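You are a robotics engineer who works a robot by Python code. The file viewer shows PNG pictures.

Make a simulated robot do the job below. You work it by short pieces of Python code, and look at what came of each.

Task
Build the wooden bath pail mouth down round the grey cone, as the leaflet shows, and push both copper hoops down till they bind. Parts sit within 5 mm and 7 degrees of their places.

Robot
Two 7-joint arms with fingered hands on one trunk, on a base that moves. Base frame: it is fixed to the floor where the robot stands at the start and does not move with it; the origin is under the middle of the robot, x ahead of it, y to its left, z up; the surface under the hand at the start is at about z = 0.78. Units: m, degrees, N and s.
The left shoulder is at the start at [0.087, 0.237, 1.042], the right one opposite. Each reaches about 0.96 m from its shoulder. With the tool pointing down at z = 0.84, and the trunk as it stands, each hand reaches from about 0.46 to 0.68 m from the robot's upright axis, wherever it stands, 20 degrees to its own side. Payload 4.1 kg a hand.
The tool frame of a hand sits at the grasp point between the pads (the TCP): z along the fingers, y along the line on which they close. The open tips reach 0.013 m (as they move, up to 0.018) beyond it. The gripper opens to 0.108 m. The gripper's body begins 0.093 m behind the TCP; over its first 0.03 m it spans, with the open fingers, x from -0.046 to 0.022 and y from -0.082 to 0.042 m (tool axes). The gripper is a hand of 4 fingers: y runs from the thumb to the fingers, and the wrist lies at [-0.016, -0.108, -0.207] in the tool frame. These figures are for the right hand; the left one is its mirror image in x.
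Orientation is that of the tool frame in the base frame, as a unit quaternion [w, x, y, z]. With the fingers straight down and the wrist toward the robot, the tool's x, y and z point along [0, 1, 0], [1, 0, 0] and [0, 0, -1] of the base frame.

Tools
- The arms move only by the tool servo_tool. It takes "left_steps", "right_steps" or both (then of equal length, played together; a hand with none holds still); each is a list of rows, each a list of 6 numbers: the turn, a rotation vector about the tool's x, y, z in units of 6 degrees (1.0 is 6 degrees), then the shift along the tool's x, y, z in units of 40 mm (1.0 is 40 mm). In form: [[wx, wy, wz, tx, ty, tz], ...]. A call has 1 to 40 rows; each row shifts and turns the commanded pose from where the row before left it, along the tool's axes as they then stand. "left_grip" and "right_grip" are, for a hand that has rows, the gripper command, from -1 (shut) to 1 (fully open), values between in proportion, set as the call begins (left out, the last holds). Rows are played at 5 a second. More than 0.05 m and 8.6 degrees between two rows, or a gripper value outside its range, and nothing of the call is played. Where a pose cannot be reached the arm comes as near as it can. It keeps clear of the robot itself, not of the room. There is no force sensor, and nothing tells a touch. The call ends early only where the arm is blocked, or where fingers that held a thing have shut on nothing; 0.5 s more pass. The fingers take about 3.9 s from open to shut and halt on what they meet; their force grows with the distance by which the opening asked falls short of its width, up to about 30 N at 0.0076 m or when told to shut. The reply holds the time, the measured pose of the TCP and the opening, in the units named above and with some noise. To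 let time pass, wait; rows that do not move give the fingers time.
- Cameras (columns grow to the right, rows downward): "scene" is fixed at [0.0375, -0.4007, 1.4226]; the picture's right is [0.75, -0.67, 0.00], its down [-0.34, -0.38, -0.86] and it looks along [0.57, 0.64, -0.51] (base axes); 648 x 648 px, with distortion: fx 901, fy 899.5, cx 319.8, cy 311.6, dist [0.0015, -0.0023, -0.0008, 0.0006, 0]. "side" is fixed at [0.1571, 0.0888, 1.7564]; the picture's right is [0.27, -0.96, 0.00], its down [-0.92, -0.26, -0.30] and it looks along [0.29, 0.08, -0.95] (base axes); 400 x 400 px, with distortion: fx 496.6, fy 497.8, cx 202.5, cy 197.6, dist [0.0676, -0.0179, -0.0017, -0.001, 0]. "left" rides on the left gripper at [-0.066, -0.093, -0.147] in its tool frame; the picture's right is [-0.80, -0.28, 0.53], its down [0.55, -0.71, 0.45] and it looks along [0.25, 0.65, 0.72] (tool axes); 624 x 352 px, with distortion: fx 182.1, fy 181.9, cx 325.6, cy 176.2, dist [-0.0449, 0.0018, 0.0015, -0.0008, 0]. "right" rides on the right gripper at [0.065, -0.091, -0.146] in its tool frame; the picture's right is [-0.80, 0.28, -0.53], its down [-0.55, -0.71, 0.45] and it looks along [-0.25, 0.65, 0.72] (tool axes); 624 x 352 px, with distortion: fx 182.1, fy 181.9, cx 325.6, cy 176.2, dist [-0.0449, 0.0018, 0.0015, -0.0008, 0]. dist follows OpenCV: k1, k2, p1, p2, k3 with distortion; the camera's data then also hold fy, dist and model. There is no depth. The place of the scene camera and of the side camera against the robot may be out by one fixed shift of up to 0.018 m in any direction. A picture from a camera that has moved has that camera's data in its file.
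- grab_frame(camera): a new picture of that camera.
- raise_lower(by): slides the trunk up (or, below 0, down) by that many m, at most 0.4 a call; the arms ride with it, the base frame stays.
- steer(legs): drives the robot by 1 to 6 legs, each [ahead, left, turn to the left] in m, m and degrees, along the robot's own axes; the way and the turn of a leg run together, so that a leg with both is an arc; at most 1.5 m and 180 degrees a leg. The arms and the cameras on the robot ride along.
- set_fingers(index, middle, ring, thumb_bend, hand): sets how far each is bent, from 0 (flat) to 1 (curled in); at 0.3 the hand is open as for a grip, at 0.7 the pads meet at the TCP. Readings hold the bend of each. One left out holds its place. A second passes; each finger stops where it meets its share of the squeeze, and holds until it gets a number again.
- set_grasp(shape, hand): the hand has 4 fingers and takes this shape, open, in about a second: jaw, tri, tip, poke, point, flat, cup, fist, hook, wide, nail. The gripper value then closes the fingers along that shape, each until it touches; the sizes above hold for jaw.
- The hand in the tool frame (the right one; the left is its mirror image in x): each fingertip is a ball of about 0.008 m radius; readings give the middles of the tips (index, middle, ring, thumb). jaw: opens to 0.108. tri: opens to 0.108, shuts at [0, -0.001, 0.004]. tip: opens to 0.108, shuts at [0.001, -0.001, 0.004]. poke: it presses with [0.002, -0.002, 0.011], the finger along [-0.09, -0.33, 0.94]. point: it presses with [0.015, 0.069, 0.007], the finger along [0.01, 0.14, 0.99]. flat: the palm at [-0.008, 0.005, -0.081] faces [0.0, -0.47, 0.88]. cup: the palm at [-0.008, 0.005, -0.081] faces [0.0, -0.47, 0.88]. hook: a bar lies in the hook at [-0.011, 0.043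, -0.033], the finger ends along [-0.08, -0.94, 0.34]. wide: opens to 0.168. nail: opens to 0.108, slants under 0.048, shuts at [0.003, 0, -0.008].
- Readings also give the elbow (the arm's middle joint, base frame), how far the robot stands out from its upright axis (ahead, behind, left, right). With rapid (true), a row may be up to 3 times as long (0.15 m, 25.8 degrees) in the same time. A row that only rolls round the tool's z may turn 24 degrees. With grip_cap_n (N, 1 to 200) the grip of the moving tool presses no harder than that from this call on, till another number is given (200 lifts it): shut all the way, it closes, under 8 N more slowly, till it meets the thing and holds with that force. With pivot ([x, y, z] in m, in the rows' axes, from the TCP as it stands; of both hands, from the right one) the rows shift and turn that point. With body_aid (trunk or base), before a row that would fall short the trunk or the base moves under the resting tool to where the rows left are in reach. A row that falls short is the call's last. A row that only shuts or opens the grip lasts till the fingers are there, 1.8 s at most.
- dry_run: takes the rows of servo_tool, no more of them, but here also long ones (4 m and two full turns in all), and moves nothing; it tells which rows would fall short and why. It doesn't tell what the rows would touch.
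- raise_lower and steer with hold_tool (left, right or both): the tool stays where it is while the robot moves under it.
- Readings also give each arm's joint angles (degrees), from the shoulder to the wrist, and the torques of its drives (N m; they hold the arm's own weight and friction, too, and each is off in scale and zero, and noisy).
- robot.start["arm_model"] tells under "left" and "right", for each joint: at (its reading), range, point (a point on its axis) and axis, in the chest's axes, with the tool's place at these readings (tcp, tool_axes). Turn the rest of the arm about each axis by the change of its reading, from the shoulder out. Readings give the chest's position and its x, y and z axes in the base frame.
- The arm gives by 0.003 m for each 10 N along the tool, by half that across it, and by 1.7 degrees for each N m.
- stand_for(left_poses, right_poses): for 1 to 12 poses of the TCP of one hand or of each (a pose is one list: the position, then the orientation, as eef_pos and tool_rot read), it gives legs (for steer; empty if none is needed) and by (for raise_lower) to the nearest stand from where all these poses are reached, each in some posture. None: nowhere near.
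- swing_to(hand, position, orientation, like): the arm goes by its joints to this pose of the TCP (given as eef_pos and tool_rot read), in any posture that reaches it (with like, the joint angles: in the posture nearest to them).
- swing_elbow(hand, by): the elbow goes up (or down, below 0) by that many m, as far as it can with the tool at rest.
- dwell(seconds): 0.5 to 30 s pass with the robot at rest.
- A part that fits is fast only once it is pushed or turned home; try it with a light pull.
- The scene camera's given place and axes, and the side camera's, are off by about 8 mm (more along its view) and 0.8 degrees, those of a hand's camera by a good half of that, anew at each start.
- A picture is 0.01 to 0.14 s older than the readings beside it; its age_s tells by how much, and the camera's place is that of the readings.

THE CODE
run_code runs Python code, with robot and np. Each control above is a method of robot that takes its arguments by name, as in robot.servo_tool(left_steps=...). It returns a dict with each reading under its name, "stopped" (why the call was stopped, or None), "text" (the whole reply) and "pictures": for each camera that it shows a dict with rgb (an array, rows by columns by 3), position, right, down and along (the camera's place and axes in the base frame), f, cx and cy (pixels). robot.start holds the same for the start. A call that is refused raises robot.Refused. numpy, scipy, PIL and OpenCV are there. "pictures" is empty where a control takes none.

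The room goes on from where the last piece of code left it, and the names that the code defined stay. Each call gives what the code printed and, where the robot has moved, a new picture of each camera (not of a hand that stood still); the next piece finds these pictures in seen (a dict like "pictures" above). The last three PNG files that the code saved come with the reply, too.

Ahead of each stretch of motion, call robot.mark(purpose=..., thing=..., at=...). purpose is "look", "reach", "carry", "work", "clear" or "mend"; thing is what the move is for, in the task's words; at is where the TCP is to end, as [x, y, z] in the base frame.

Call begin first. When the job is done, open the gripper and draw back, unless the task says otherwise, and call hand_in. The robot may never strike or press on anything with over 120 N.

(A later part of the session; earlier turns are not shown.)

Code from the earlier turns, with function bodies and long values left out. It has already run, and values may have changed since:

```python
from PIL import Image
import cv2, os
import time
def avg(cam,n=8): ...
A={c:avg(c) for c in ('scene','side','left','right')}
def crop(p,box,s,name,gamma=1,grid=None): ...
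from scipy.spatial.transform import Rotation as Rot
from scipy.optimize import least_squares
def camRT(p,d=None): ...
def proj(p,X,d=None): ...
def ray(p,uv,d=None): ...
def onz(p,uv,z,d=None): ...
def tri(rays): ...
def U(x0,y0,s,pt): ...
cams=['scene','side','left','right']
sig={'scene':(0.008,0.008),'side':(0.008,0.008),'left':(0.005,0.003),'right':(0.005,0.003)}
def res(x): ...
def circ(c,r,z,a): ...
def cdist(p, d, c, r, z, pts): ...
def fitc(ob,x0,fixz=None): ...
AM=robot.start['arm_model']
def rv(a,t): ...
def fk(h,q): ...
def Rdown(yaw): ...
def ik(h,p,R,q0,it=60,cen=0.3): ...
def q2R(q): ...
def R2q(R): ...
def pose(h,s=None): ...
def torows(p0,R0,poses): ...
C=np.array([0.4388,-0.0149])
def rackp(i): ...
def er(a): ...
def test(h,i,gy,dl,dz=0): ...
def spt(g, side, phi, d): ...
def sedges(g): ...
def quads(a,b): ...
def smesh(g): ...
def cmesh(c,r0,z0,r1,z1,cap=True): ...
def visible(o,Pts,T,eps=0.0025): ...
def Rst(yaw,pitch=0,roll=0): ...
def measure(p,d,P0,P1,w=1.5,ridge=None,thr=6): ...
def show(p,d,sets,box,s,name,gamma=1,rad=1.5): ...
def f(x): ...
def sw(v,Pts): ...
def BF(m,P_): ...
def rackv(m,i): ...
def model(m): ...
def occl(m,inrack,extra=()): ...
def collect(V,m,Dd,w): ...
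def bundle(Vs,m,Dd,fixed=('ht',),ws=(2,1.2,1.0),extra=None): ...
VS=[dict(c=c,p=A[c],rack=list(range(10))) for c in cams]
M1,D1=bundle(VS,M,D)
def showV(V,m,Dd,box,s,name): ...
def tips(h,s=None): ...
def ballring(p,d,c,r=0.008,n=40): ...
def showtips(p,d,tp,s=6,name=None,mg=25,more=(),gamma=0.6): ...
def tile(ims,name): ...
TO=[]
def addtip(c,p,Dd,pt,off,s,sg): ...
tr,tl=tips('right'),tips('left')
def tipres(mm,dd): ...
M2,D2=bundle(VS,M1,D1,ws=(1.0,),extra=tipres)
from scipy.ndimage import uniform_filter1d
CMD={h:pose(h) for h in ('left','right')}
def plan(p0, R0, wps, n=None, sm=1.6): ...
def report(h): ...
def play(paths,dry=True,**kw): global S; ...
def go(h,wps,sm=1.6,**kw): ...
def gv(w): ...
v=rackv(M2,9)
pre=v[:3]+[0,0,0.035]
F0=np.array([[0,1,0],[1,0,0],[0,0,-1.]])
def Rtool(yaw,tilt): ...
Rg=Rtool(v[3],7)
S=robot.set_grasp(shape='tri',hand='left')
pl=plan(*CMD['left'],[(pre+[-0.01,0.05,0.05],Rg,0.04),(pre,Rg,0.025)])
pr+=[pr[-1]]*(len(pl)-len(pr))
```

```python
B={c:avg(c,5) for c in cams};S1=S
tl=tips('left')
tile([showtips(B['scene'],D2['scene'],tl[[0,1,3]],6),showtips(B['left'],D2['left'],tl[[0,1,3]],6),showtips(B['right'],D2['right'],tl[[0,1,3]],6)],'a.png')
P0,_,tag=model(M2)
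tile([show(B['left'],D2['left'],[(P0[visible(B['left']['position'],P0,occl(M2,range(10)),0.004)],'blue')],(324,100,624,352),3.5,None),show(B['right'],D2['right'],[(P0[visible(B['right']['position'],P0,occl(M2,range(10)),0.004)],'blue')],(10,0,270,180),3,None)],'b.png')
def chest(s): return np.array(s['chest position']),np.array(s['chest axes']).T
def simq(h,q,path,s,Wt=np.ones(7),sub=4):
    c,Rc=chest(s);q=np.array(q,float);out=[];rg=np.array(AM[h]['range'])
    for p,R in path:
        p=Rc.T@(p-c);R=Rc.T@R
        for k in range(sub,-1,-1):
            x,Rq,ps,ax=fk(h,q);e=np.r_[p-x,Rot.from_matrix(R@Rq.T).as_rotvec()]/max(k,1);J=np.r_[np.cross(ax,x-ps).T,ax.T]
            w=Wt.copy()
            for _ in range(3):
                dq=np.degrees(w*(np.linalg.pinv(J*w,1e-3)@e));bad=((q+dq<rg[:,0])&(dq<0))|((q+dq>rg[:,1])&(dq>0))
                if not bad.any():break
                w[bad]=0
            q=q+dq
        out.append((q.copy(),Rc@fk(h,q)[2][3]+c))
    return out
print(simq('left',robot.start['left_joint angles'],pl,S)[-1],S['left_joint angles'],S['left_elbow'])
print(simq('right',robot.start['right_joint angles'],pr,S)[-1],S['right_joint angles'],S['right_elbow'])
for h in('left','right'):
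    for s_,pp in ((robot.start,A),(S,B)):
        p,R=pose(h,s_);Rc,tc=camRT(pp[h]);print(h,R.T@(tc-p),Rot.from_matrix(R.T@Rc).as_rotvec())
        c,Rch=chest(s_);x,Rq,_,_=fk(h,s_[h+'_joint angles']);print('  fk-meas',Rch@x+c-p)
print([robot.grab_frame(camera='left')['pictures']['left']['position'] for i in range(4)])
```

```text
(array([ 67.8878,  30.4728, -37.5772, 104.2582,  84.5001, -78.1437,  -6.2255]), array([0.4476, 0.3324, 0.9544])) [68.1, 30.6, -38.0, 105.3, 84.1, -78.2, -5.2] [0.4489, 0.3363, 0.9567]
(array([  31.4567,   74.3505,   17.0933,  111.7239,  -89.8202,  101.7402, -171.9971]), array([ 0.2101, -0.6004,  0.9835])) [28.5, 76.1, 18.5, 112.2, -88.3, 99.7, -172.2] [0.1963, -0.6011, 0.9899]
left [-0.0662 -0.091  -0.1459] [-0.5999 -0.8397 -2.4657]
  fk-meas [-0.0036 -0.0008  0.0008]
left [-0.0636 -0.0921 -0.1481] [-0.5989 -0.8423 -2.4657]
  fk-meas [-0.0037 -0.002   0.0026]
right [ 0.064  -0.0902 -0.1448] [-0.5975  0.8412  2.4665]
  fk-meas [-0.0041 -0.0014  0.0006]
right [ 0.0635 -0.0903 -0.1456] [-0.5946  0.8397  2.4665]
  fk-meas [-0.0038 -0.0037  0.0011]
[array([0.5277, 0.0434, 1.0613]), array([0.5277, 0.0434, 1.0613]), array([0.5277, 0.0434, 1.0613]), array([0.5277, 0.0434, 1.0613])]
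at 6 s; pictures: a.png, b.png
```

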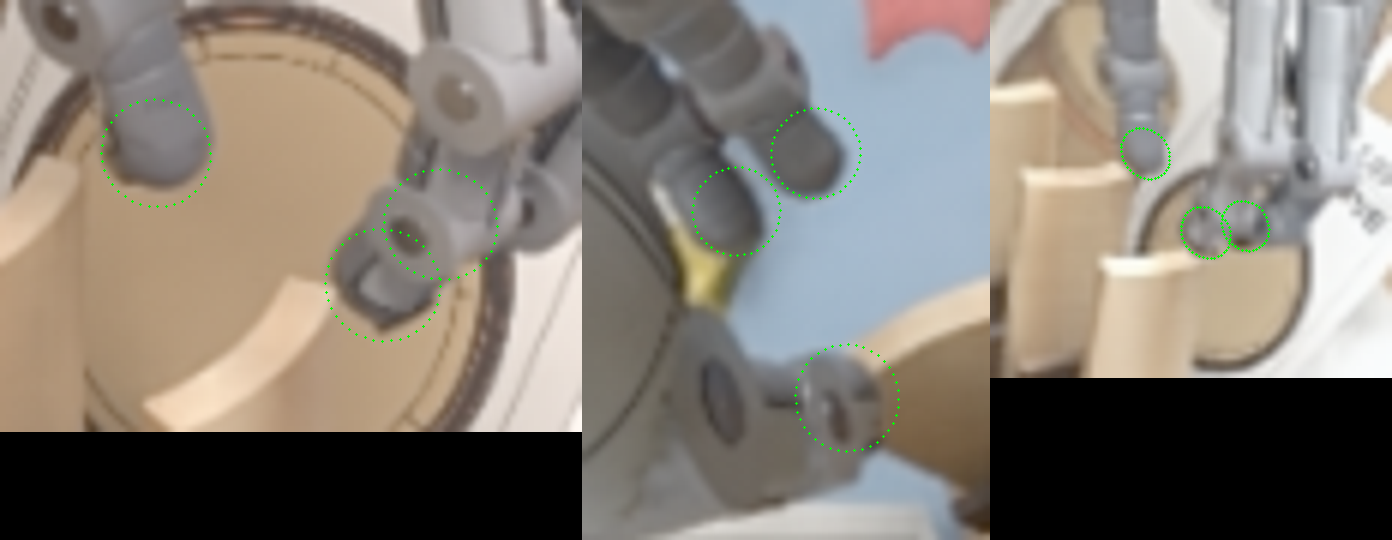

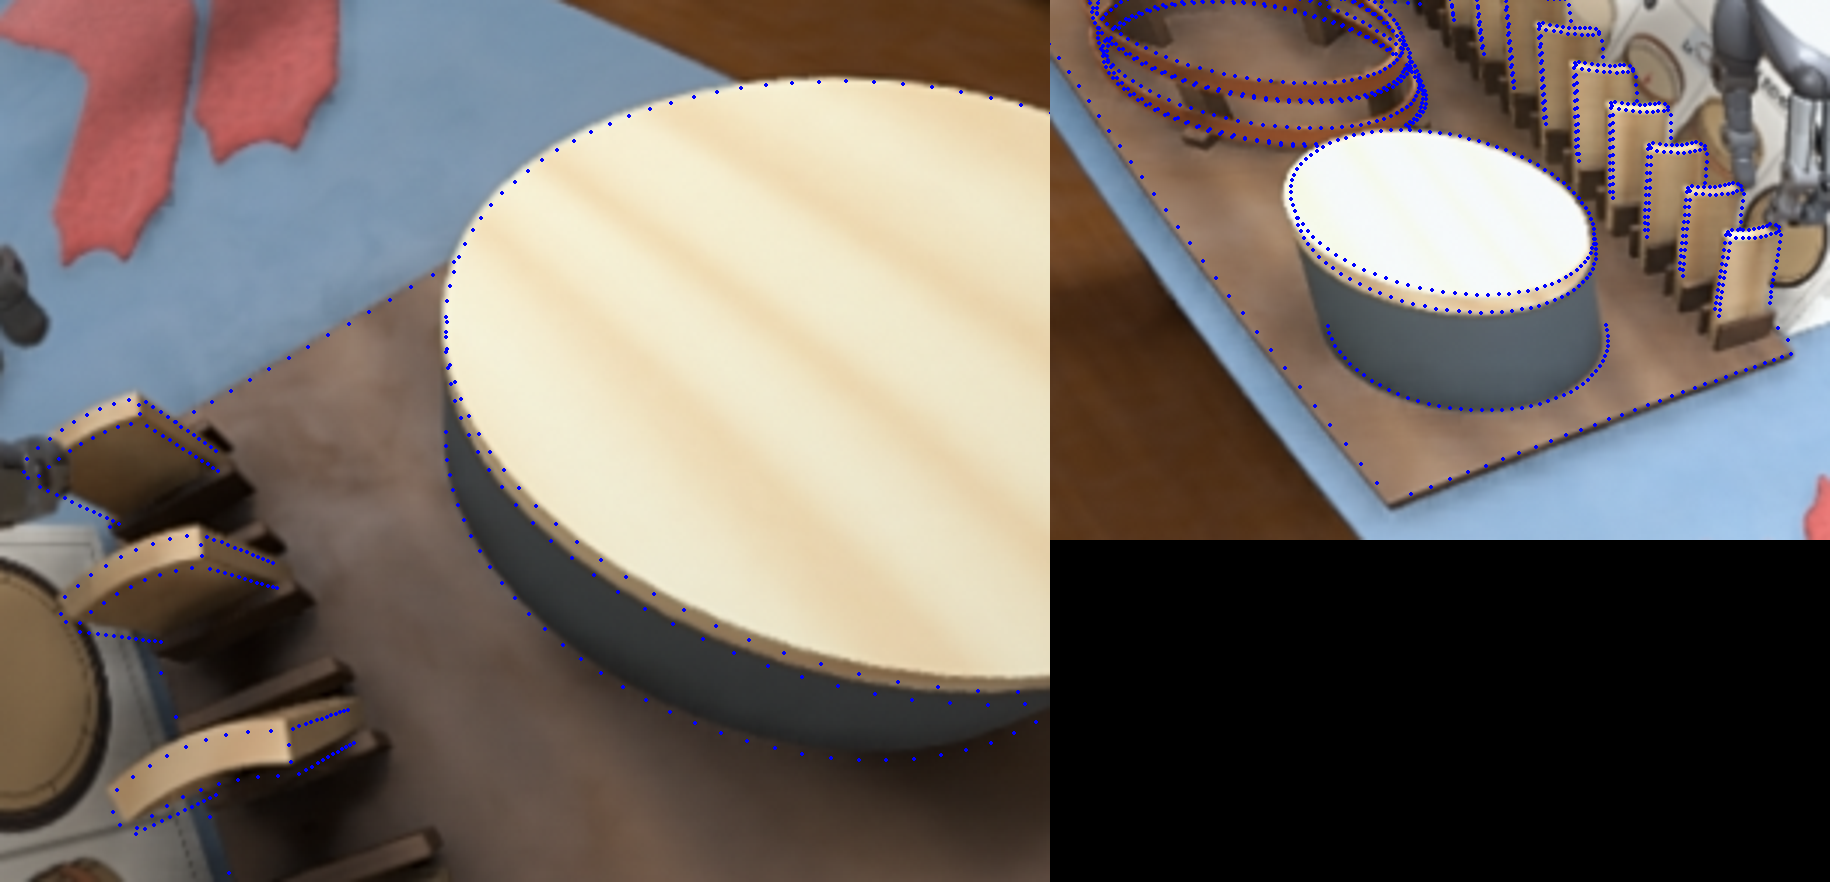

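```python
HE={}
for h in('left','right'):
    ts=[];rs=[]
    for s_,pp in ((robot.start,A),(S1,B)):
        p,R=pose(h,s_);Rc,tc=camRT(pp[h]);ts.append(R.T@(tc-p));rs.append(R.T@Rc)
    HE[h]=(np.mean(ts,0),Rot.from_matrix(rs).mean().as_matrix())
def handcam(pic,h,p,R):
    Rc=R@HE[h][1];pic.update(position=p+R@HE[h][0],right=Rc[:,0],down=Rc[:,1],along=Rc[:,2]);return pic
def pert(pR,e): return pR[0]+e[3:6],Rot.from_rotvec(e[:3]).as_matrix()@pR[1]
SN={'l0':('left',robot.start),'r0':('right',robot.start),'l1':('left',S1),'r1':('right',S1)}
# tip observations: (camera, camera snapshot, tip snapshot, tip index, pixel, sigma)
T2=[]
for (c,p,pt,uv,sg),(sn,j) in zip(TO,[('r0',3),('r0',0),('r0',1),('r0',2),('l0',3),('l0',0),('l0',1),('r0',0),('r0',1),('r0',3),('l0',0),('l0',1),('l0',3)]):
    T2.append((c,sn if c!='scene' else None,sn,j,uv,sg))
for c,cs,j,o,sg in (('scene',None,3,(1,-15),1.2),('scene',None,0,(0,-7),1.2),('left','l1',0,(-12,0),1.0),('left','l1',1,(-13,0),1.0),('left','l1',3,(-12,0),1.5),('right','r1',3,(-1,-4),0.7)):
    T2.append((c,cs,'l1',j,proj(B[c],tl[j],D2[c])[0]+np.array(o)/6,sg))
def polymask(shape,polys):
    m=np.zeros(shape[:2],np.uint8)
    for q in polys: cv2.fillPoly(m,[np.array(q,np.int32)],1)
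    return m
LM=polymask((352,624),[[(0,140),(130,160),(250,118),(300,135),(345,190),(348,250),(290,262),(240,240),(160,320),(150,352),(0,352)]])
RM=polymask((352,624),[[(624,140),(480,160),(385,120),(320,160),(330,210),(293,280),(310,290),(390,230),(480,352),(624,352)]])
R10=list(range(10))
VS=[dict(c='scene',p=A['scene'],rack=R10,mask=polymask((648,648),[[(290,648),(310,635),(648,500),(648,648)]])),dict(c='side',p=A['side'],rack=R10),
 dict(c='scene',p=B['scene'],rack=R10,skip=[f's{i}' for i in range(10)]+['hs','hl','hso','hlo','hsi','hli']),
 dict(c='left',p=dict(A['left']),rack=R10,sn='l0',mask=LM),dict(c='right',p=dict(A['right']),rack=R10,sn='r0',mask=RM),dict(c='left',p=dict(B['left']),rack=R10,sn='l1',mask=LM),dict(c='right',p=dict(B['right']),rack=R10,sn='r1',mask=RM)]
def bundle2(m,Dd,E,fixed=('ht',),ws=(3,2,1.2,1.0)):
    keys=[k for k in m if k not in fixed];sc_=np.array([1 if k in('beta','a','sp') else 0.003 for k in keys]);sns=list(SN);n0=24+6*len(sns)
    def un(x): return dict(m,**dict(zip(keys,x[n0:]))),{c:x[6*j:6*j+6] for j,c in enumerate(cams)},{s:x[24+6*j:30+6*j] for j,s in enumerate(sns)}
    base={s:pose(*SN[s]) for s in sns}
    def setc(ee):
        PP={s:pert(base[s],ee[s]) for s in sns}
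        for V in VS:
            if 'sn' in V: handcam(V['p'],V['c'],*PP[V['sn']])
        return PP
    pic={V.get('sn') or V['c']:V['p'] for V in VS}
    def f(x):
        mm,dd,ee=un(x);P0,_,_=model(mm);r=[];PP=setc(ee)
        for V in VS:
            idx,uv,n=V['m'];e=((proj(V['p'],P0[idx],dd[V['c']])-uv)*n).sum(1)/0.25;V['e']=e*0.25
            r.append(0.4*np.sign(e)*np.sqrt(np.log1p(e*e)))
        for c in cams: r+= [dd[c][:3]/sig[c][0],dd[c][3:]/sig[c][1]]
        for s in sns: r+=[ee[s][:3]/0.002,ee[s][3:]/0.0008]
        r.append((x[n0:]-[m[k] for k in keys])/sc_/20)
        for c,cs,sn,j,uv,sg in T2:
            p,R=PP[sn];r.append((proj(pic[cs or c],p+R@SN[sn][1][SN[sn][0]+'_fingertips'][j],dd[c])[0]-uv)/sg)
        return np.concatenate(r)
    x=np.r_[np.concatenate([Dd[c] for c in cams]+[E.get(s,np.zeros(6)) for s in sns]),[m[k] for k in keys]]
    for w in ws:
        mm,dd,ee=un(x);setc(ee)
        for V in VS: collect(V,mm,dd[V['c']],w)
        s=least_squares(f,x,x_scale=np.r_[np.full(n0,0.003),sc_],max_nfev=15);x=s.x
    sd=np.sqrt(np.diag(np.linalg.inv(s.jac.T@s.jac)));r=f(x)
    print({k:(round(float(v),4),round(float(e),4)) for k,v,e in zip(keys,x[n0:],sd[n0:])});print(un(x)[1:]);print([(V['c'],len(V['e']),round(float(np.median(np.abs(V['e']))),2)) for V in VS]);print(r[-2*len(T2):].round(1))
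    return un(x)
sig.update(left=(0.006,np.array([0.003,0.003,0.007])),right=(0.006,np.array([0.003,0.003,0.007])))
t=time.time();M3,D3,E3=bundle2(M2,D2,{},ws=(4,2.5,1.5,1.0));print(time.time()-t)
showV(VS[5],M3,D3,(324,100,624,352),4,'a.png')
```

```text
{'sx': (0.5811, 0.0006), 'sy': (0.1421, 0.0006), 'beta': (5.7664, 0.091), 'pitch': (0.045, 0.0001), 'zb': (0.7916, 0.0009), 'H': (0.0997, 0.0004), 'rt': (0.0657, 0.0015), 'th': (0.008, 0.0001), 'k': (0.1005, 0.0057), 'a': (19.3189, 0.4376), 'sp': (-0.096, 0.3272), 'cx': (0.4364, 0.0006), 'cy': (-0.0132, 0.0005), 'rd': (0.0673, 0.0001), 'hd': (0.0907, 0.0004), 'rdb': (0.0681, 0.0022), 'hdb': (0.0785, 0.0026), 'rc': (0.0756, 0.0002), 'hx': (0.4105, 0.0007), 'hy': (0.2403, 0.0007), 'rs': (0.0776, 0.0001), 'hs': (0.0482, 0.0003), 'rsb': (0.0798, 0.0002), 'hsb': (0.0364, 0.0003), 'lx': (0.4106, 0.0007), 'ly': (0.2403, 0.0007), 'rl': (0.083, 0.0001), 'hl': (0.0202, 0.0003), 'rlb': (0.0851, 0.0002), 'hlb': (0.0083, 0.0003), 'b0': (-0.2618, 0.0005), 'b1': (0.045, 0.0003), 'b2': (-0.2444, 0.0005), 'b3': (0.224, 0.0005)}
({'scene': array([-0.0002,  0.0087, -0.0055, -0.0004,  0.0076,  0.0007]), 'side': array([ 0.0025, -0.0075, -0.0053,  0.0036,  0.0009,  0.0059]), 'left': array([-0.0085, -0.0058,  0.0013, -0.0003,  0.0001, -0.0004]), 'right': array([-0.0067, -0.0022,  0.0052,  0.0039, -0.0002, -0.0122])}, {'l0': array([ 0.0015, -0.0005,  0.    ,  0.0003, -0.0001, -0.0009]), 'r0': array([ 0.0003,  0.0004, -0.0007, -0.0008, -0.0002, -0.0005]), 'l1': array([0.0007, 0.0008, 0.0004, 0.0004, 0.0008, 0.0008]), 'r1': array([ 0.0002,  0.0005,  0.0004,  0.0001, -0.0004,  0.0007])})
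[('scene', 894, 0.1), ('side', 817, 0.11), ('scene', 116, 0.09), ('left', 743, 0.1), ('right', 741, 0.1), ('left', 205, 0.11), ('right', 566, 0.18)]
[-0.1 -0.1  0.4 -0.2  0.3 -0.6  0.5 -0.4  0.1 -0.   0.   0.9  0.2 -0.1 -0.6  0.7 -0.5  0.5 -0.5 -1.6  0.9  0.5  0.7 -0.1  0.7 -2.1  0.2 -0.4  0.3 -1.7 -0.3
  0.5  0.   0.5 -0.3  0.2 -0.6 -0. ]
18.3064067363739
at 6 s; pictures: a.png
```

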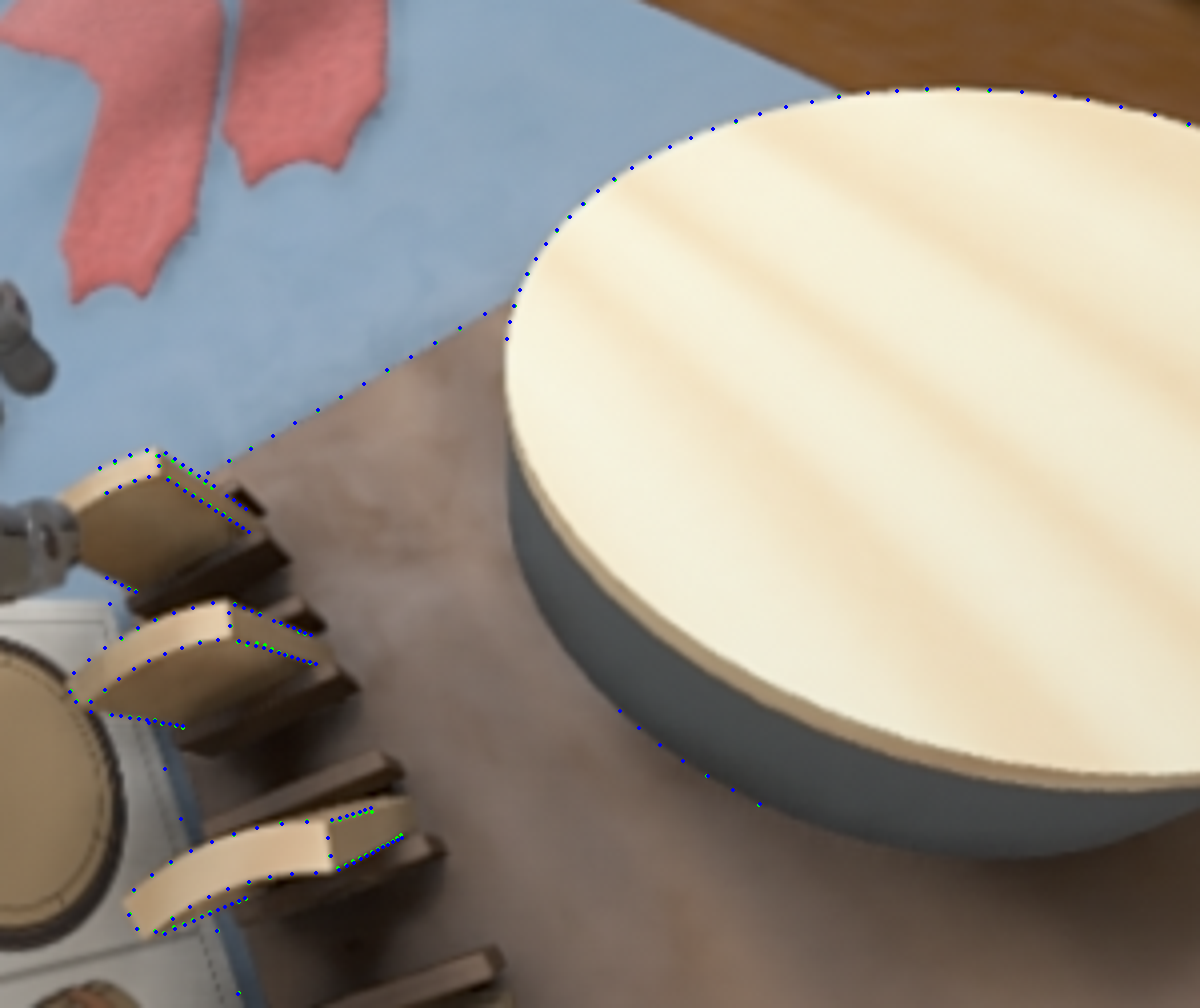

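```python
m=dict(M3,rt=0.070,a=18.0,th=0.0079,k=0.1,sp=0.0,H=0.10);Dd=D3
C=np.array([m['cx'],m['cy']]);zb=m['zb'];ZT=zb+0.1;gy=m['beta']-90
print('pole',tri([ray(A['scene'],(89.5,183),Dd['scene']),ray(B['side'],(-4,70),Dd['side'])]),onz(A['scene'],(104,298),zb,Dd['scene']))
SEQ=list(zip(range(9,-1,-1),(0,36,72,108,144,180,-144,-108,-72,-36)))
def swing(h,q,s,by):
    c,Rc=chest(s);q=np.array(q,float);x0,R0,ps,_=fk(h,q);zt=ps[3][2]+by
    for k in range(60):
        x,Rq,ps,ax=fk(h,q);J=np.r_[np.cross(ax,x-ps).T,ax.T,[np.r_[np.cross(ax[:3],ps[3]-ps[:3])[:,2],0,0,0,0]]]
        e=np.r_[x0-x,Rot.from_matrix(R0@Rq.T).as_rotvec(),np.clip(zt-ps[3][2],-0.01,0.01)];q=q+np.degrees(np.linalg.solve(J,e))
    return q
for by in (0,0.12,0.2):
    q=swing('left',S['left_joint angles'],S,by);cur=CMD['left'];print('by',by,q)
    for i,dl in SEQ:
        p=rackv(m,i)[:3];c=np.r_[C,ZT]+0.072*er(gy+dl);up=np.array([0,0,0.115]);R0=Rtool(gy,7);R1=Rtool(gy+dl,7);Rm=Rtool(gy+dl/2,7)
        path=plan(*cur,[(p+up/3,R0,0.04),(p,R0,0.02),(p+up,R0,0.03),((p+c)/2+up,Rm,0.04),(c+up,R1,0.04),(c,R1,0.03),(c+up/3,R1,0.03),((p+c)/2+up/3,Rm,0.04)])
        o=simq('left',q,path,S,sub=2);Q=np.array([a[0] for a in o]);El=np.array([a[1] for a in o]);q=Q[-1];cur=path[-1]
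        print(i,dl,'lowest elbow',El[El[:,2].argmin()].round(2),Q.min(0).round(),Q.max(0).round())
```

```text
pole [0.528  0.5759 0.9701] [[0.538  0.5938 0.7916]]
by 0 [ 68.1  30.6 -38.  105.3  84.1 -78.2  -5.2]
9 0 lowest elbow [0.43 0.34 0.92] [ 63.  30. -44. 103.  73. -82.  -7.] [ 75.  32. -34. 133.  90. -77.  22.]
8 36 lowest elbow [0.43 0.37 0.94] [ 63.  33. -53. 106.  50. -91.  -9.] [ 76.  40. -33. 137.  92. -74.  58.]
7 72 lowest elbow [0.41 0.42 0.97] [  63.   36.  -66.  109.   45. -108.  -12.] [ 86.  50. -36. 138. 100. -70.  96.]
6 108 lowest elbow [0.38 0.47 1.02] [  68.   37.  -80.  110.   51. -115.  -17.] [103.  62. -45. 141. 110. -60. 140.]
5 144 lowest elbow [0.35 0.5  1.11] [  82.   31. -139.  110.   38. -111.  -29.] [140.  76. -65. 144. 125. -41. 172.]
4 180 lowest elbow [0.33 0.48 1.22] [ 111.   14. -147.  106.   27.  -84.  -56.] [ 158.   75. -105.  143.  152.   -1.  172.]
3 -144 lowest elbow [0.46 0.27 1.17] [  98.   32. -147.   98.   31. -115. -121.] [139.  83. -69. 144. 156.  -6. 135.]
2 -108 lowest elbow [0.45 0.29 1.17] [ 99.  36. -96. 102. 145. -96. -99.] [110.  83. -73. 112. 160. -51. -55.]
1 -72 lowest elbow [0.26 0.55 1.18] [ 97.  41. -95. 101. 146. -75. -82.] [111.  87. -76. 118. 159. -56. -59.]
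0 -36 lowest elbow [0.24 0.56 1.18] [ 96.  46. -95.  98. 144. -70. -71.] [116.  89. -83. 125. 152. -34. -47.]
by 0.12 [ 84.1726  43.8437 -62.7425 105.8337  98.8644 -54.5924  -5.82  ]
9 0 lowest elbow [0.44 0.38 1.06] [ 82.  43. -69. 103.  76. -60.  -7.] [ 92.  49. -59. 134. 105. -49.  27.]
8 36 lowest elbow [0.43 0.41 1.07] [ 81.  47. -77. 106.  50. -64. -11.] [ 98.  54. -60. 138. 108. -45.  73.]
7 72 lowest elbow [0.4  0.45 1.11] [ 86.  44. -92. 108.  50. -82. -17.] [111.  63. -67. 140. 117. -42. 113.]
6 108 lowest elbow [0.37 0.47 1.15] [  94.   37. -111.  109.   46.  -85.  -28.] [131.  70. -78. 141. 129. -29. 149.]
5 144 lowest elbow [0.44 0.29 1.2 ] [ 108.   19. -147.   86.  -28.  -72.   51.] [ 157.   71. -111.  144.  121.   45.  164.]
4 180 lowest elbow [0.33 0.48 1.22] [ 111.   14. -147.  106.   20.  -84.  -56.] [ 158.   75. -105.  143.  152.   -1.  172.]
3 -144 lowest elbow [0.46 0.27 1.17] [  98.   32. -147.   98.   31. -115. -121.] [139.  83. -69. 144. 156.  -6. 135.]
2 -108 lowest elbow [0.45 0.29 1.17] [ 99.  36. -96. 102. 145. -96. -99.] [110.  83. -73. 112. 160. -51. -55.]
1 -72 lowest elbow [0.26 0.55 1.18] [ 97.  41. -95. 101. 146. -75. -82.] [111.  87. -76. 118. 159. -56. -59.]
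0 -36 lowest elbow [0.24 0.56 1.18] [ 96.  46. -95.  98. 144. -70. -71.] [116.  89. -83. 125. 152. -34. -47.]
by 0.2 [ 97.6443  47.3584 -80.6132 105.4063 111.1548 -40.7908 -10.8377]
9 0 lowest elbow [0.44 0.37 1.14] [ 95.  47. -92. 102.  73. -47. -13.] [112.  54. -76. 134. 118. -27.  34.]
8 36 lowest elbow [0.42 0.4  1.15] [  96.   49. -110.  106.   44.  -47.  -17.] [121.  57. -78. 137. 121. -19.  87.]
7 72 lowest elbow [0.39 0.43 1.18] [ 101.   42. -124.  107.   41.  -60.  -27.] [138.  62. -86. 139. 131. -14. 128.]
6 108 lowest elbow [0.35 0.39 1.29] [ 125.   13. -147.  103.  -16.  -36.   67.] [ 169.   58. -125.  139.   97.   40.  162.]
5 144 lowest elbow [0.15 0.59 1.18] [ 114.   52. -147.   56.  -37.  -20.   89.] [ 146.  101. -132.  131.   15.   43.  169.]
4 180 lowest elbow [0.33 0.51 1.17] [  97.   55. -147.   50.  -47.    5.  106.] [ 142.  101. -106.  117.  -26.   52.  169.]
3 -144 lowest elbow [0.31 0.53 1.17] [  96.   31. -143.   71.  -53.   11.   34.] [133.  82. -90. 118. -22. 115. 168.]
2 -108 lowest elbow [0.28 0.54 1.16] [  95.   35. -108.   91.  -35.   53.   60.] [110.  83. -91. 100. -23.  97. 103.]
1 -72 lowest elbow [0.26 0.56 1.16] [  93.   40. -107.   90.  -28.   58.   78.] [109.  86. -93. 107. -22.  76. 100.]
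0 -36 lowest elbow [0.25 0.57 1.16] [  92.   46. -107.   86.  -30.   39.   89.] [112.  89. -96. 113. -24.  72. 112.]
at 6 s; pictures: none, as the robot has not moved
```

```python
def tocmd(h,p,R):
    pm,Rm=pose(h);return p-(pm-CMD[h][0]),CMD[h][1]@Rm.T@R
DEP=0.0018;TILT=7
def grasp_pose(i):
    v=rackv(m,i);return sw(v,spt(m,0,0,DEP))[0],Rtool(v[3],TILT)
L=lambda p:[float(a) for a in p]
p,R=grasp_pose(9)
robot.mark(purpose='reach',thing='first stave',at=L(p))
S=robot.swing_elbow(hand='left',by=0.08);report('left')
pc,Rc=tocmd('left',p-[0.0002,0.0004,0.0004],R)
go('left',[(pc,Rc,0.012)])
print(p,pose('left')[0]-p)
def look(cs=('scene','left','right'),n=2):
    o={c:avg(c,n) for c in cs}
    for h in ('left','right'):
        if h in o: handcam(o[h],h,*pose(h))
    return o
K=look();tl=tips('left')
tile([showtips(K[c],Dd[c],tl[[0,1,3]],7,more=[(sw(rackv(m,9),sedges(m)[0]),'blue')]) for c in K],'a.png')
```

```text
left t 7.0 stop None p [ 0.6023 -0.0581  0.9253] err mm [-1.4  0.2 -1.3] deg [0.22 0.15 0.  ] w 0.0287 
  q [76.5, 39.3, -51.7, 105.6, 92.7, -64.3, -4.8] tips [[-0.0087, 0.022, 0.0037], [0.0098, 0.0209, 0.0039], [0.0267, -0.0078, -0.0596], [0.001, -0.0215, 0.003]] chest [0.0036, -0.0014, 1.035]
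left t 8.5 stop None p [ 0.6006 -0.0582  0.8892] err mm [-2.1  1.8 -1.6] deg [0.11 0.05 0.21] w 0.0287 
  q [73.7, 39.1, -54.1, 107.0, 89.6, -61.2, -5.1] tips [[-0.0087, 0.022, 0.0037], [0.0098, 0.0209, 0.0039], [0.0267, -0.0078, -0.0596], [0.001, -0.0215, 0.003]] chest [0.0045, -0.0028, 1.0325]
[ 0.6014 -0.0594  0.8898] [-0.0008  0.0012 -0.0006]
at 8 s; pictures: scene, left, side, a.png
```

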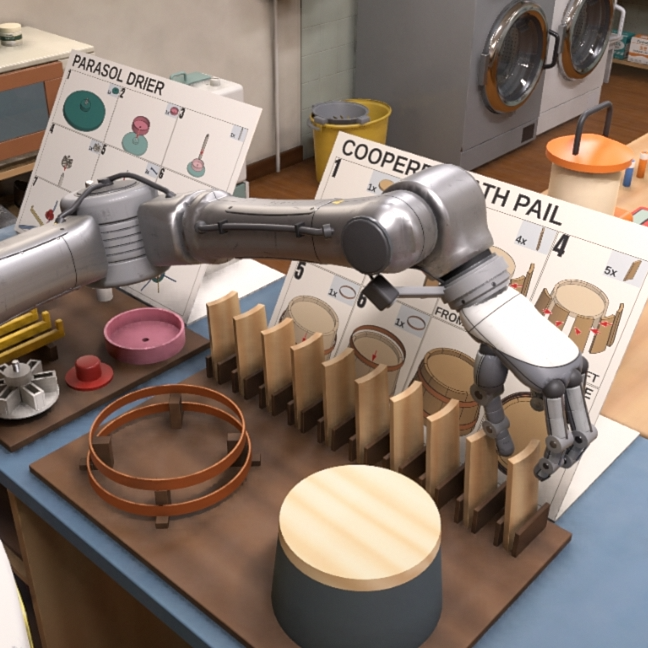

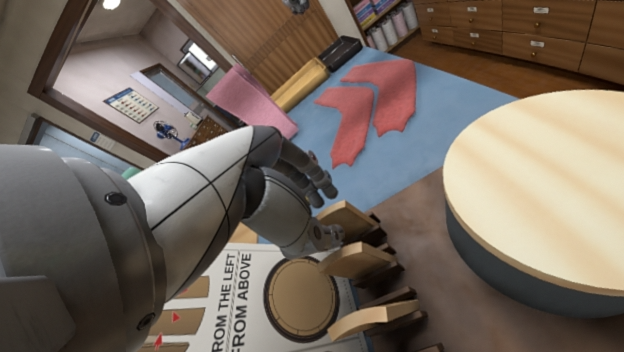

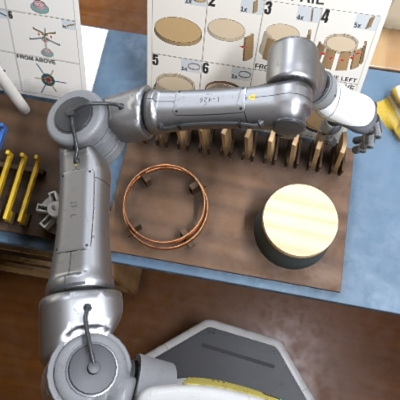

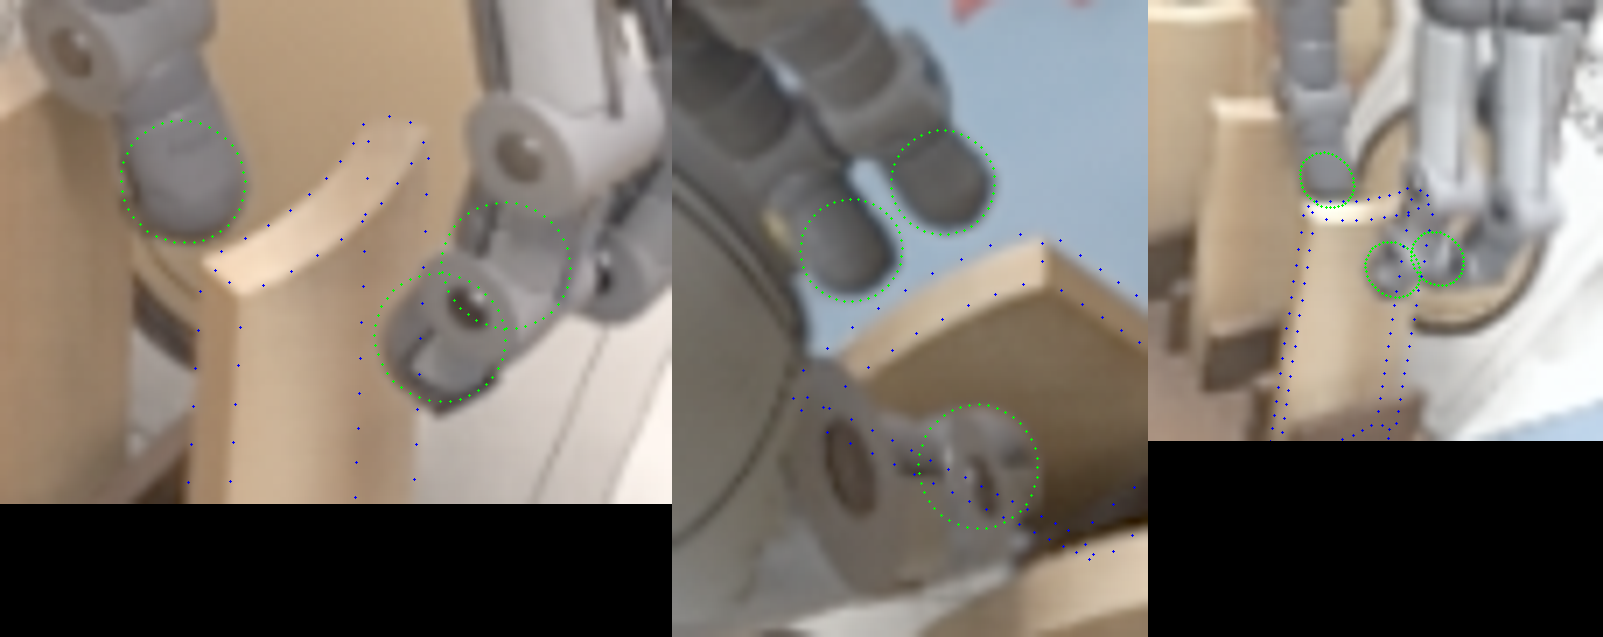

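```python
RACK=list(range(10));PLACED=[];MK={'left':LM,'right':RM}
def locate(h,pic,rack=None,placed=None,mask=None,skip=(),ws=(3,1.5,1.0),verbose=True):
    V=dict(c=h,p=pic,rack=RACK if rack is None else rack,placed=PLACED if placed is None else placed,mask=MK[h] if mask is None else mask,skip=list(skip));b=pose(h);P0=model(m)[0];e=np.zeros(6)
    def f(e):
        handcam(pic,h,*pert(b,e));idx,uv,n=V['m'];r=((proj(pic,P0[idx],Dd[h])-uv)*n).sum(1)/0.25;V['e']=r*0.25
        return np.r_[0.4*np.sign(r)*np.sqrt(np.log1p(r*r)),e[:3]/0.003,e[3:]/0.001]
    for w in ws:
        handcam(pic,h,*pert(b,e));collect(V,m,Dd[h],w);s=least_squares(f,e,x_scale=0.002);e=s.x
    f(e);sd=np.sqrt(np.diag(np.linalg.inv(s.jac.T@s.jac)));pt,Rt=pert(b,e)
    if verbose: print('locate',h,len(V['e']),np.median(np.abs(V['e'])).round(2),'vs reading mm',(e[3:]*1e3).round(1),'sd',(sd[3:]*1e3).round(1),'vs cmd mm',((pt-CMD[h][0])*1e3).round(1),'deg',np.degrees(Rot.from_matrix(Rt@CMD[h][1].T).as_rotvec()).round(2))
    return pt,Rt
pt,Rt=locate('left',K['left']);print((pt-p)*1e3)
pr_,Rr_=locate('right',K['right'])
assert np.abs(pt-p).max()<0.002
play({'left':[CMD['left']]},dry=False,left_grip=-1,grip_cap_n=8)
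K=look();tl=tips('left');pt,Rt=locate('left',K['left'],rack=range(9))
tile([showtips(K[c],Dd[c],tl[[0,1,3]],7,more=[(sw(rackv(m,9),sedges(m)[0]),'blue')],mg=35) for c in K],'a.png')
```

```text
locate left 177 0.11 vs reading mm [-0.4 -0.5  0.8] sd [0.1 0.1 0.3] vs cmd mm [-2.4  1.2 -0.8] deg [0.17 0.13 0.17]
[-1.1895  0.6604  0.1253]
locate right 559 0.2 vs reading mm [ 0.1 -0.7  1.1] sd [0.5 0.3 0.5] vs cmd mm [-2.  -0.4 -1.4] deg [ 0.25 -0.02 -0.22]
left t 10.4 stop None p [ 0.601  -0.0586  0.8894] err mm [-1.7  1.4 -1.4] deg [0.11 0.05 0.21] w 0.0056 
  q [73.7, 39.1, -54.1, 106.9, 89.6, -61.2, -5.1] tips [[-0.0089, 0.0083, 0.0038], [0.0094, 0.007, 0.0039], [0.0269, -0.0071, -0.0653], [0.0002, -0.0133, 0.0031]] chest [0.0045, -0.0029, 1.0325]
locate left 152 0.1 vs reading mm [-0.4 -0.5  0.7] sd [0.2 0.1 0.3] vs cmd mm [-2.1  0.8 -0.6] deg [0.18 0.06 0.17]
at 10 s; pictures: scene, left, side, a.png
```

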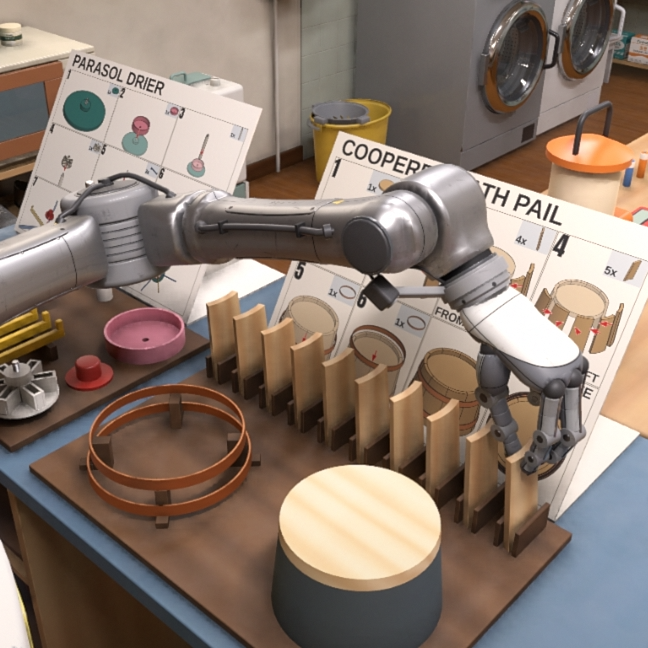

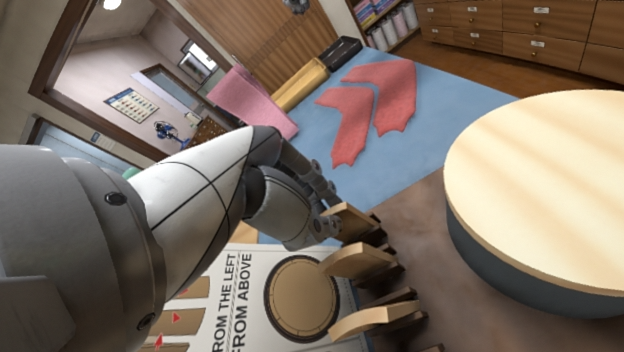

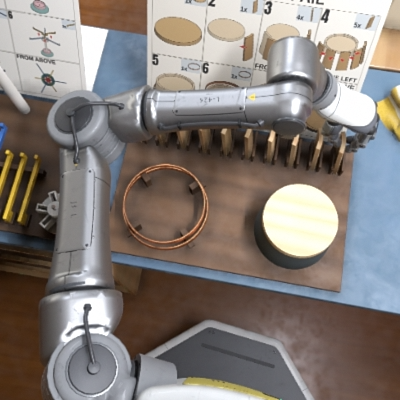

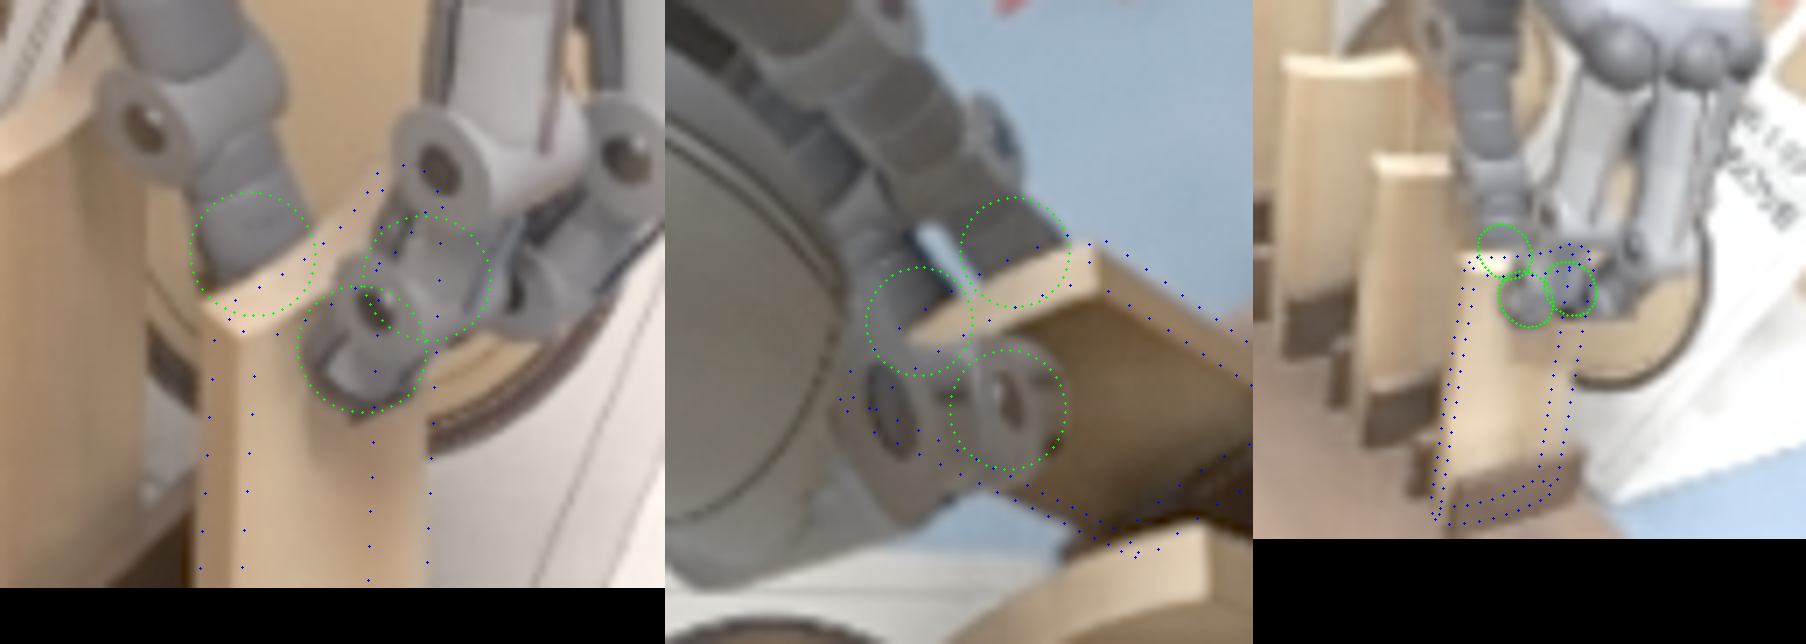

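```python
def fingermask(pic,d,h='left'):
    mk=np.zeros(pic['rgb'].shape[:2],np.uint8);p,R=TRUE[h];tp=np.array(S[h+'_fingertips']);o=camRT(pic,d)
    for j in (0,1,3):
        for u in np.linspace(0,0.05,8):
            c=p+R@(tp[j]+u*np.array([0,0.45*(1 if j<3 else -0.6),-1]));r=0.0088 if u<0.005 else 0.0115
            if (c-o[1])@o[0][:,2]<0.03: continue
            cv2.fillConvexPoly(mk,np.clip(proj(pic,ballring(pic,d,c,r,16),d),-5000,5000).round().astype(np.int32),1)
    return mk
def fitstave(v0,K,held=True,ws=(4,2.5,1.5,1.0),others=None,name='a.png',prior=(0.003,3.),maxd=1.01,masks={},zoom=5,quiet=False):
    v=np.array(v0,float);e0,e1=sedges(m);others=PLACED if others is None else others;ob={}
    sg=np.r_[np.broadcast_to(prior[0],3),np.broadcast_to(prior[1],3)];mk={}
    for c in K:
        mk[c]=fingermask(K[c],Dd[c]) if held else np.zeros(K[c]['rgb'].shape[:2],np.uint8)
        if c in MK: mk[c]=mk[c]|(MK[c] if not(held and c=='left') else LMH)
        if c in masks: mk[c]=mk[c]|masks[c]
    def f(v):
        W=sw(v,e0);r=[(v-v0)/sg]
        for c,(idx,uv,n) in ob.items():
            if len(idx): e=((proj(K[c],W[idx],Dd[c])-uv)*n).sum(1)/0.3;r.append(0.5*np.sign(e)*np.sqrt(np.log1p(e*e)))
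        return np.concatenate(r)
    for w in ws:
        T=occl(m,RACK,[sw(u,smesh(m)) for u in list(others)+[v]]);W0,W1=sw(v,e0),sw(v,e1)
        for c in K:
            uv,n,ok,g=measure(K[c],Dd[c],W0,W1,w if c=='scene' else max(1,w*0.7),thr=4);ok&=visible(camRT(K[c],Dd[c])[1],W0,T,0.0015)&(e0[:,2]>-maxd*m['H'])
            ui=np.clip(np.nan_to_num(uv).round(),0,np.array(mk[c].shape[::-1])-1).astype(int);ok&=mk[c][ui[:,1],ui[:,0]]==0
            ob[c]=(np.where(ok)[0],uv[ok],n[ok])
        s=least_squares(f,v,x_scale=sg);v=s.x
    sd=np.sqrt(np.diag(np.linalg.inv(s.jac.T@s.jac)))
    if not quiet: print('stave',v,'moved',((v-v0)*[1e3,1e3,1e3,1,1,1]).round(1),'sd',(sd*[1e3,1e3,1e3,1,1,1]).round(2),{c:len(ob[c][0]) for c in K})
    if name:
        ims=[]
        for c in K:
            uv=proj(K[c],sw(v,e0),Dd[c]);ims.append(show(K[c],Dd[c],[(ob[c][1],'lime'),(sw(v,e0)[ob[c][0]],'blue')],(*(uv.min(0)-22),*(uv.max(0)+22)),zoom,None,0.8,1.2))
        tile(ims,name)
    return v
LMH=polymask((352,624),[[(0,140),(130,160),(250,118),(300,135),(320,190),(325,245),(290,255),(240,240),(160,320),(150,352),(0,352)]])
TRUE={'left':(pt,Rt),'right':(pr_,Rr_)}
handcam(K['right'],'right',pr_,Rr_);RACK.remove(9)
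vh=fitstave(rackv(m,9)+[0,0.002,0,0,-1,0],K,maxd=0.72)
```

```text
stave [  0.6011  -0.0572   0.8913 -84.3986  -1.6659  -0.0593] moved [-0.3  0.  -0.4 -0.2 -0.7 -0.1] sd [0.25 0.25 0.43 0.34 0.29 0.33] {'scene': 34, 'left': 34, 'right': 22}
at 10 s; pictures: a.png
```

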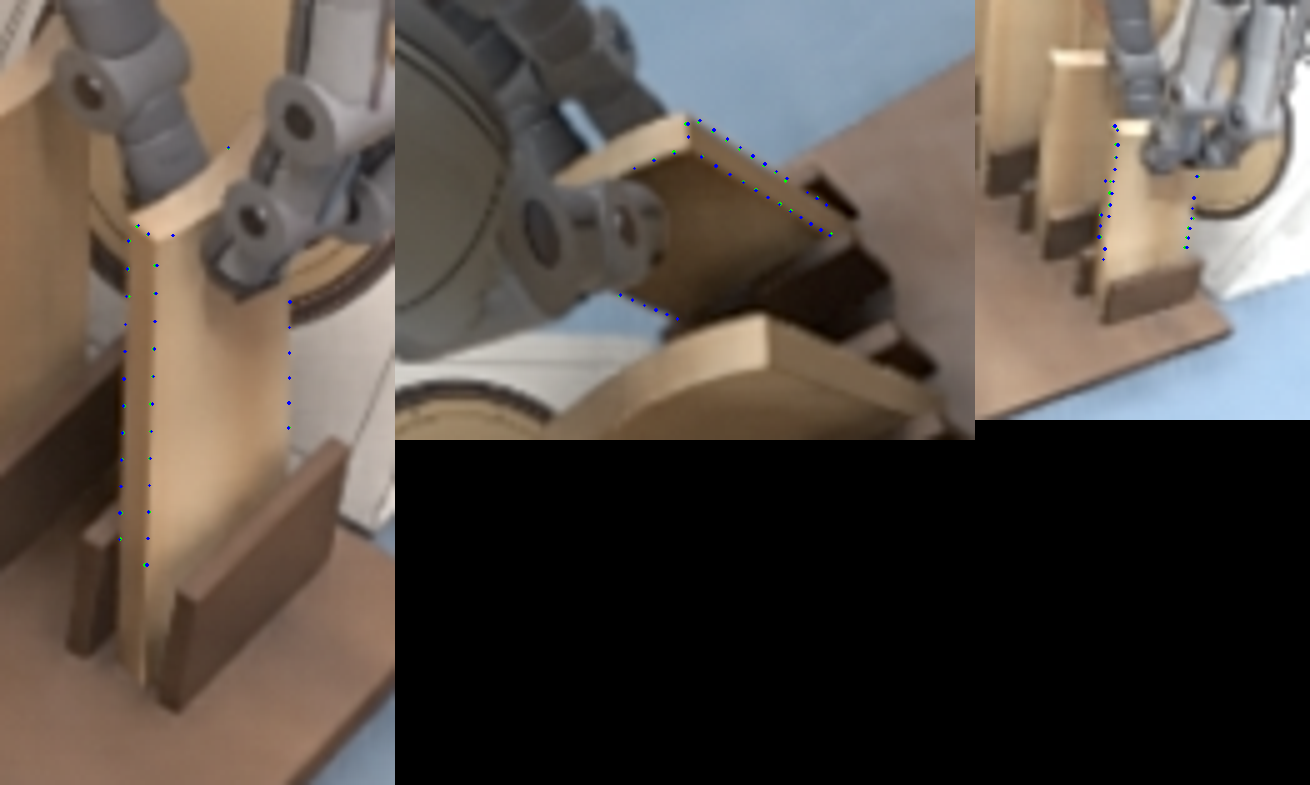

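```python
from scipy.spatial import cKDTree
def inhand(v,pR): return pR[1].T@(v[:3]-pR[0]),pR[1].T@Rst(*v[3:6])
def toolfor(v,IH): 
    R=Rst(*v[3:6])@IH[1].T;return np.array(v[:3])-R@IH[0],R
def staveat(pR,IH,yaw0):
    e=Rot.from_matrix(pR[1]@IH[1]).as_euler('ZYX',degrees=True);e[0]=(e[0]-yaw0+180)%360-180+yaw0
    return np.r_[pR[0]+pR[1]@IH[0],e]
def t2c(h,p,R): return np.array(p)-(TRUE[h][0]-CMD[h][0]),CMD[h][1]@TRUE[h][1].T@R
def c2t(h,p,R): return np.array(p)+(TRUE[h][0]-CMD[h][0]),TRUE[h][1]@CMD[h][1].T@R
def ringv(th,off=0,up=0,pitch=0): return np.r_[np.r_[C,ZT+up]+(m['rt']+off)*er(th),th,pitch,0]
gs=np.meshgrid([-1,0,1],np.linspace(-1,1,23),np.linspace(0,0.1,41));SP=spt(m,*[a.ravel() for a in gs])
def envpts():
    o=[sw(rackv(m,i),SP) for i in RACK]+[sw(v,SP) for v in PLACED]
    o+=[circ(C,0.076-0.1*z,zb+z,np.arange(0,360,1.5)) for z in np.linspace(0,0.0907,37)]+[circ(C,r,zb+0.0907,np.arange(0,360,2)) for r in np.arange(0.002,0.067,0.002)]
    o+=[circ((m['hx'],m['hy']),r,zb+z,np.arange(0,360,2)) for r,z in((0.079,0.048),(0.085,0.02))]
    g=np.meshgrid(np.linspace(-0.026,0.026,20),[0.002,-0.018],[0.01,0.018,0.026]);w=np.stack([a.ravel() for a in g],1)
    o+=[BF(m,w+[0,(4.5-i)*0.045,0]) for i in range(10)]
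    return np.vstack(o)
def check(path,IH=None,h='left'):
    tr=cKDTree(envpts());tp=np.array(S[h+'_fingertips']);ds=[];dt=[];prev=CMD[h]
    for cur in path:
        a=[];b=[]
        for u in (0.34,0.67,1):
            p=prev[0]+(cur[0]-prev[0])*u;R=prev[1]@Rot.from_rotvec(u*Rot.from_matrix(prev[1].T@cur[1]).as_rotvec()).as_matrix();p,R=c2t(h,p,R)
            if IH is not None: a.append(tr.query((SP[::2]@IH[1].T+IH[0])@R.T+p)[0].min())
            b.append(tr.query(tp@R.T+p)[0].min()-0.008)
        prev=cur;dt.append(min(b))
        if a: ds.append(min(a))
    o=simq(h,S[h+'_joint angles'],path,S,sub=2);Q=np.array([a[0] for a in o]);El=np.array([a[1] for a in o])
    print(len(path),'rows; stave clearance',(np.array(ds)*1e3).round().astype(int),'tips',(np.array(dt)*1e3).round().astype(int),'\n elbow low',El[El[:,2].argmin()].round(2),'q',Q.min(0).round(),Q.max(0).round(),'max dq',np.abs(np.diff(Q,axis=0)).max().round() if len(Q)>1 else 0)
    return np.array(ds),np.array(dt),El
def spath(wps,IH,sm=1.6): return plan(*CMD['left'],[(*t2c('left',*toolfor(w[0],IH)),*w[1:]) for w in wps],sm=sm)
IH=inhand(vh,TRUE['left']);print(IH)
lift=vh+[0,0.002,0.042,0,0,0]
path=spath([(lift,0.015),(np.r_[0.52,-0.10,ZT+0.036,gy,0,0],0.03),(ringv(gy,0.018,0.02),0.025),(ringv(gy,0.009,0.014),0.012)],IH)
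ds,dt,El=check(path,IH)
```

```text
(array([ 0.0007, -0.0017, -0.0013]), array([[-0.0057,  1.    ,  0.0026],
       [ 0.9956,  0.0054,  0.0937],
       [ 0.0937,  0.0031, -0.9956]]))
12 rows; stave clearance [ 2  3  3  9 14 13 23 26 19 17 13 10] tips [19 20 23 31 40 53 50 37 26 18 12 10] 
 elbow low [0.45 0.37 1.  ] q [ 74.  38. -57. 106.  75. -64.  -6.] [ 78.  40. -52. 132.  93. -62.  25.] max dq 5.0
at 10 s; pictures: none, as the robot has not moved
```

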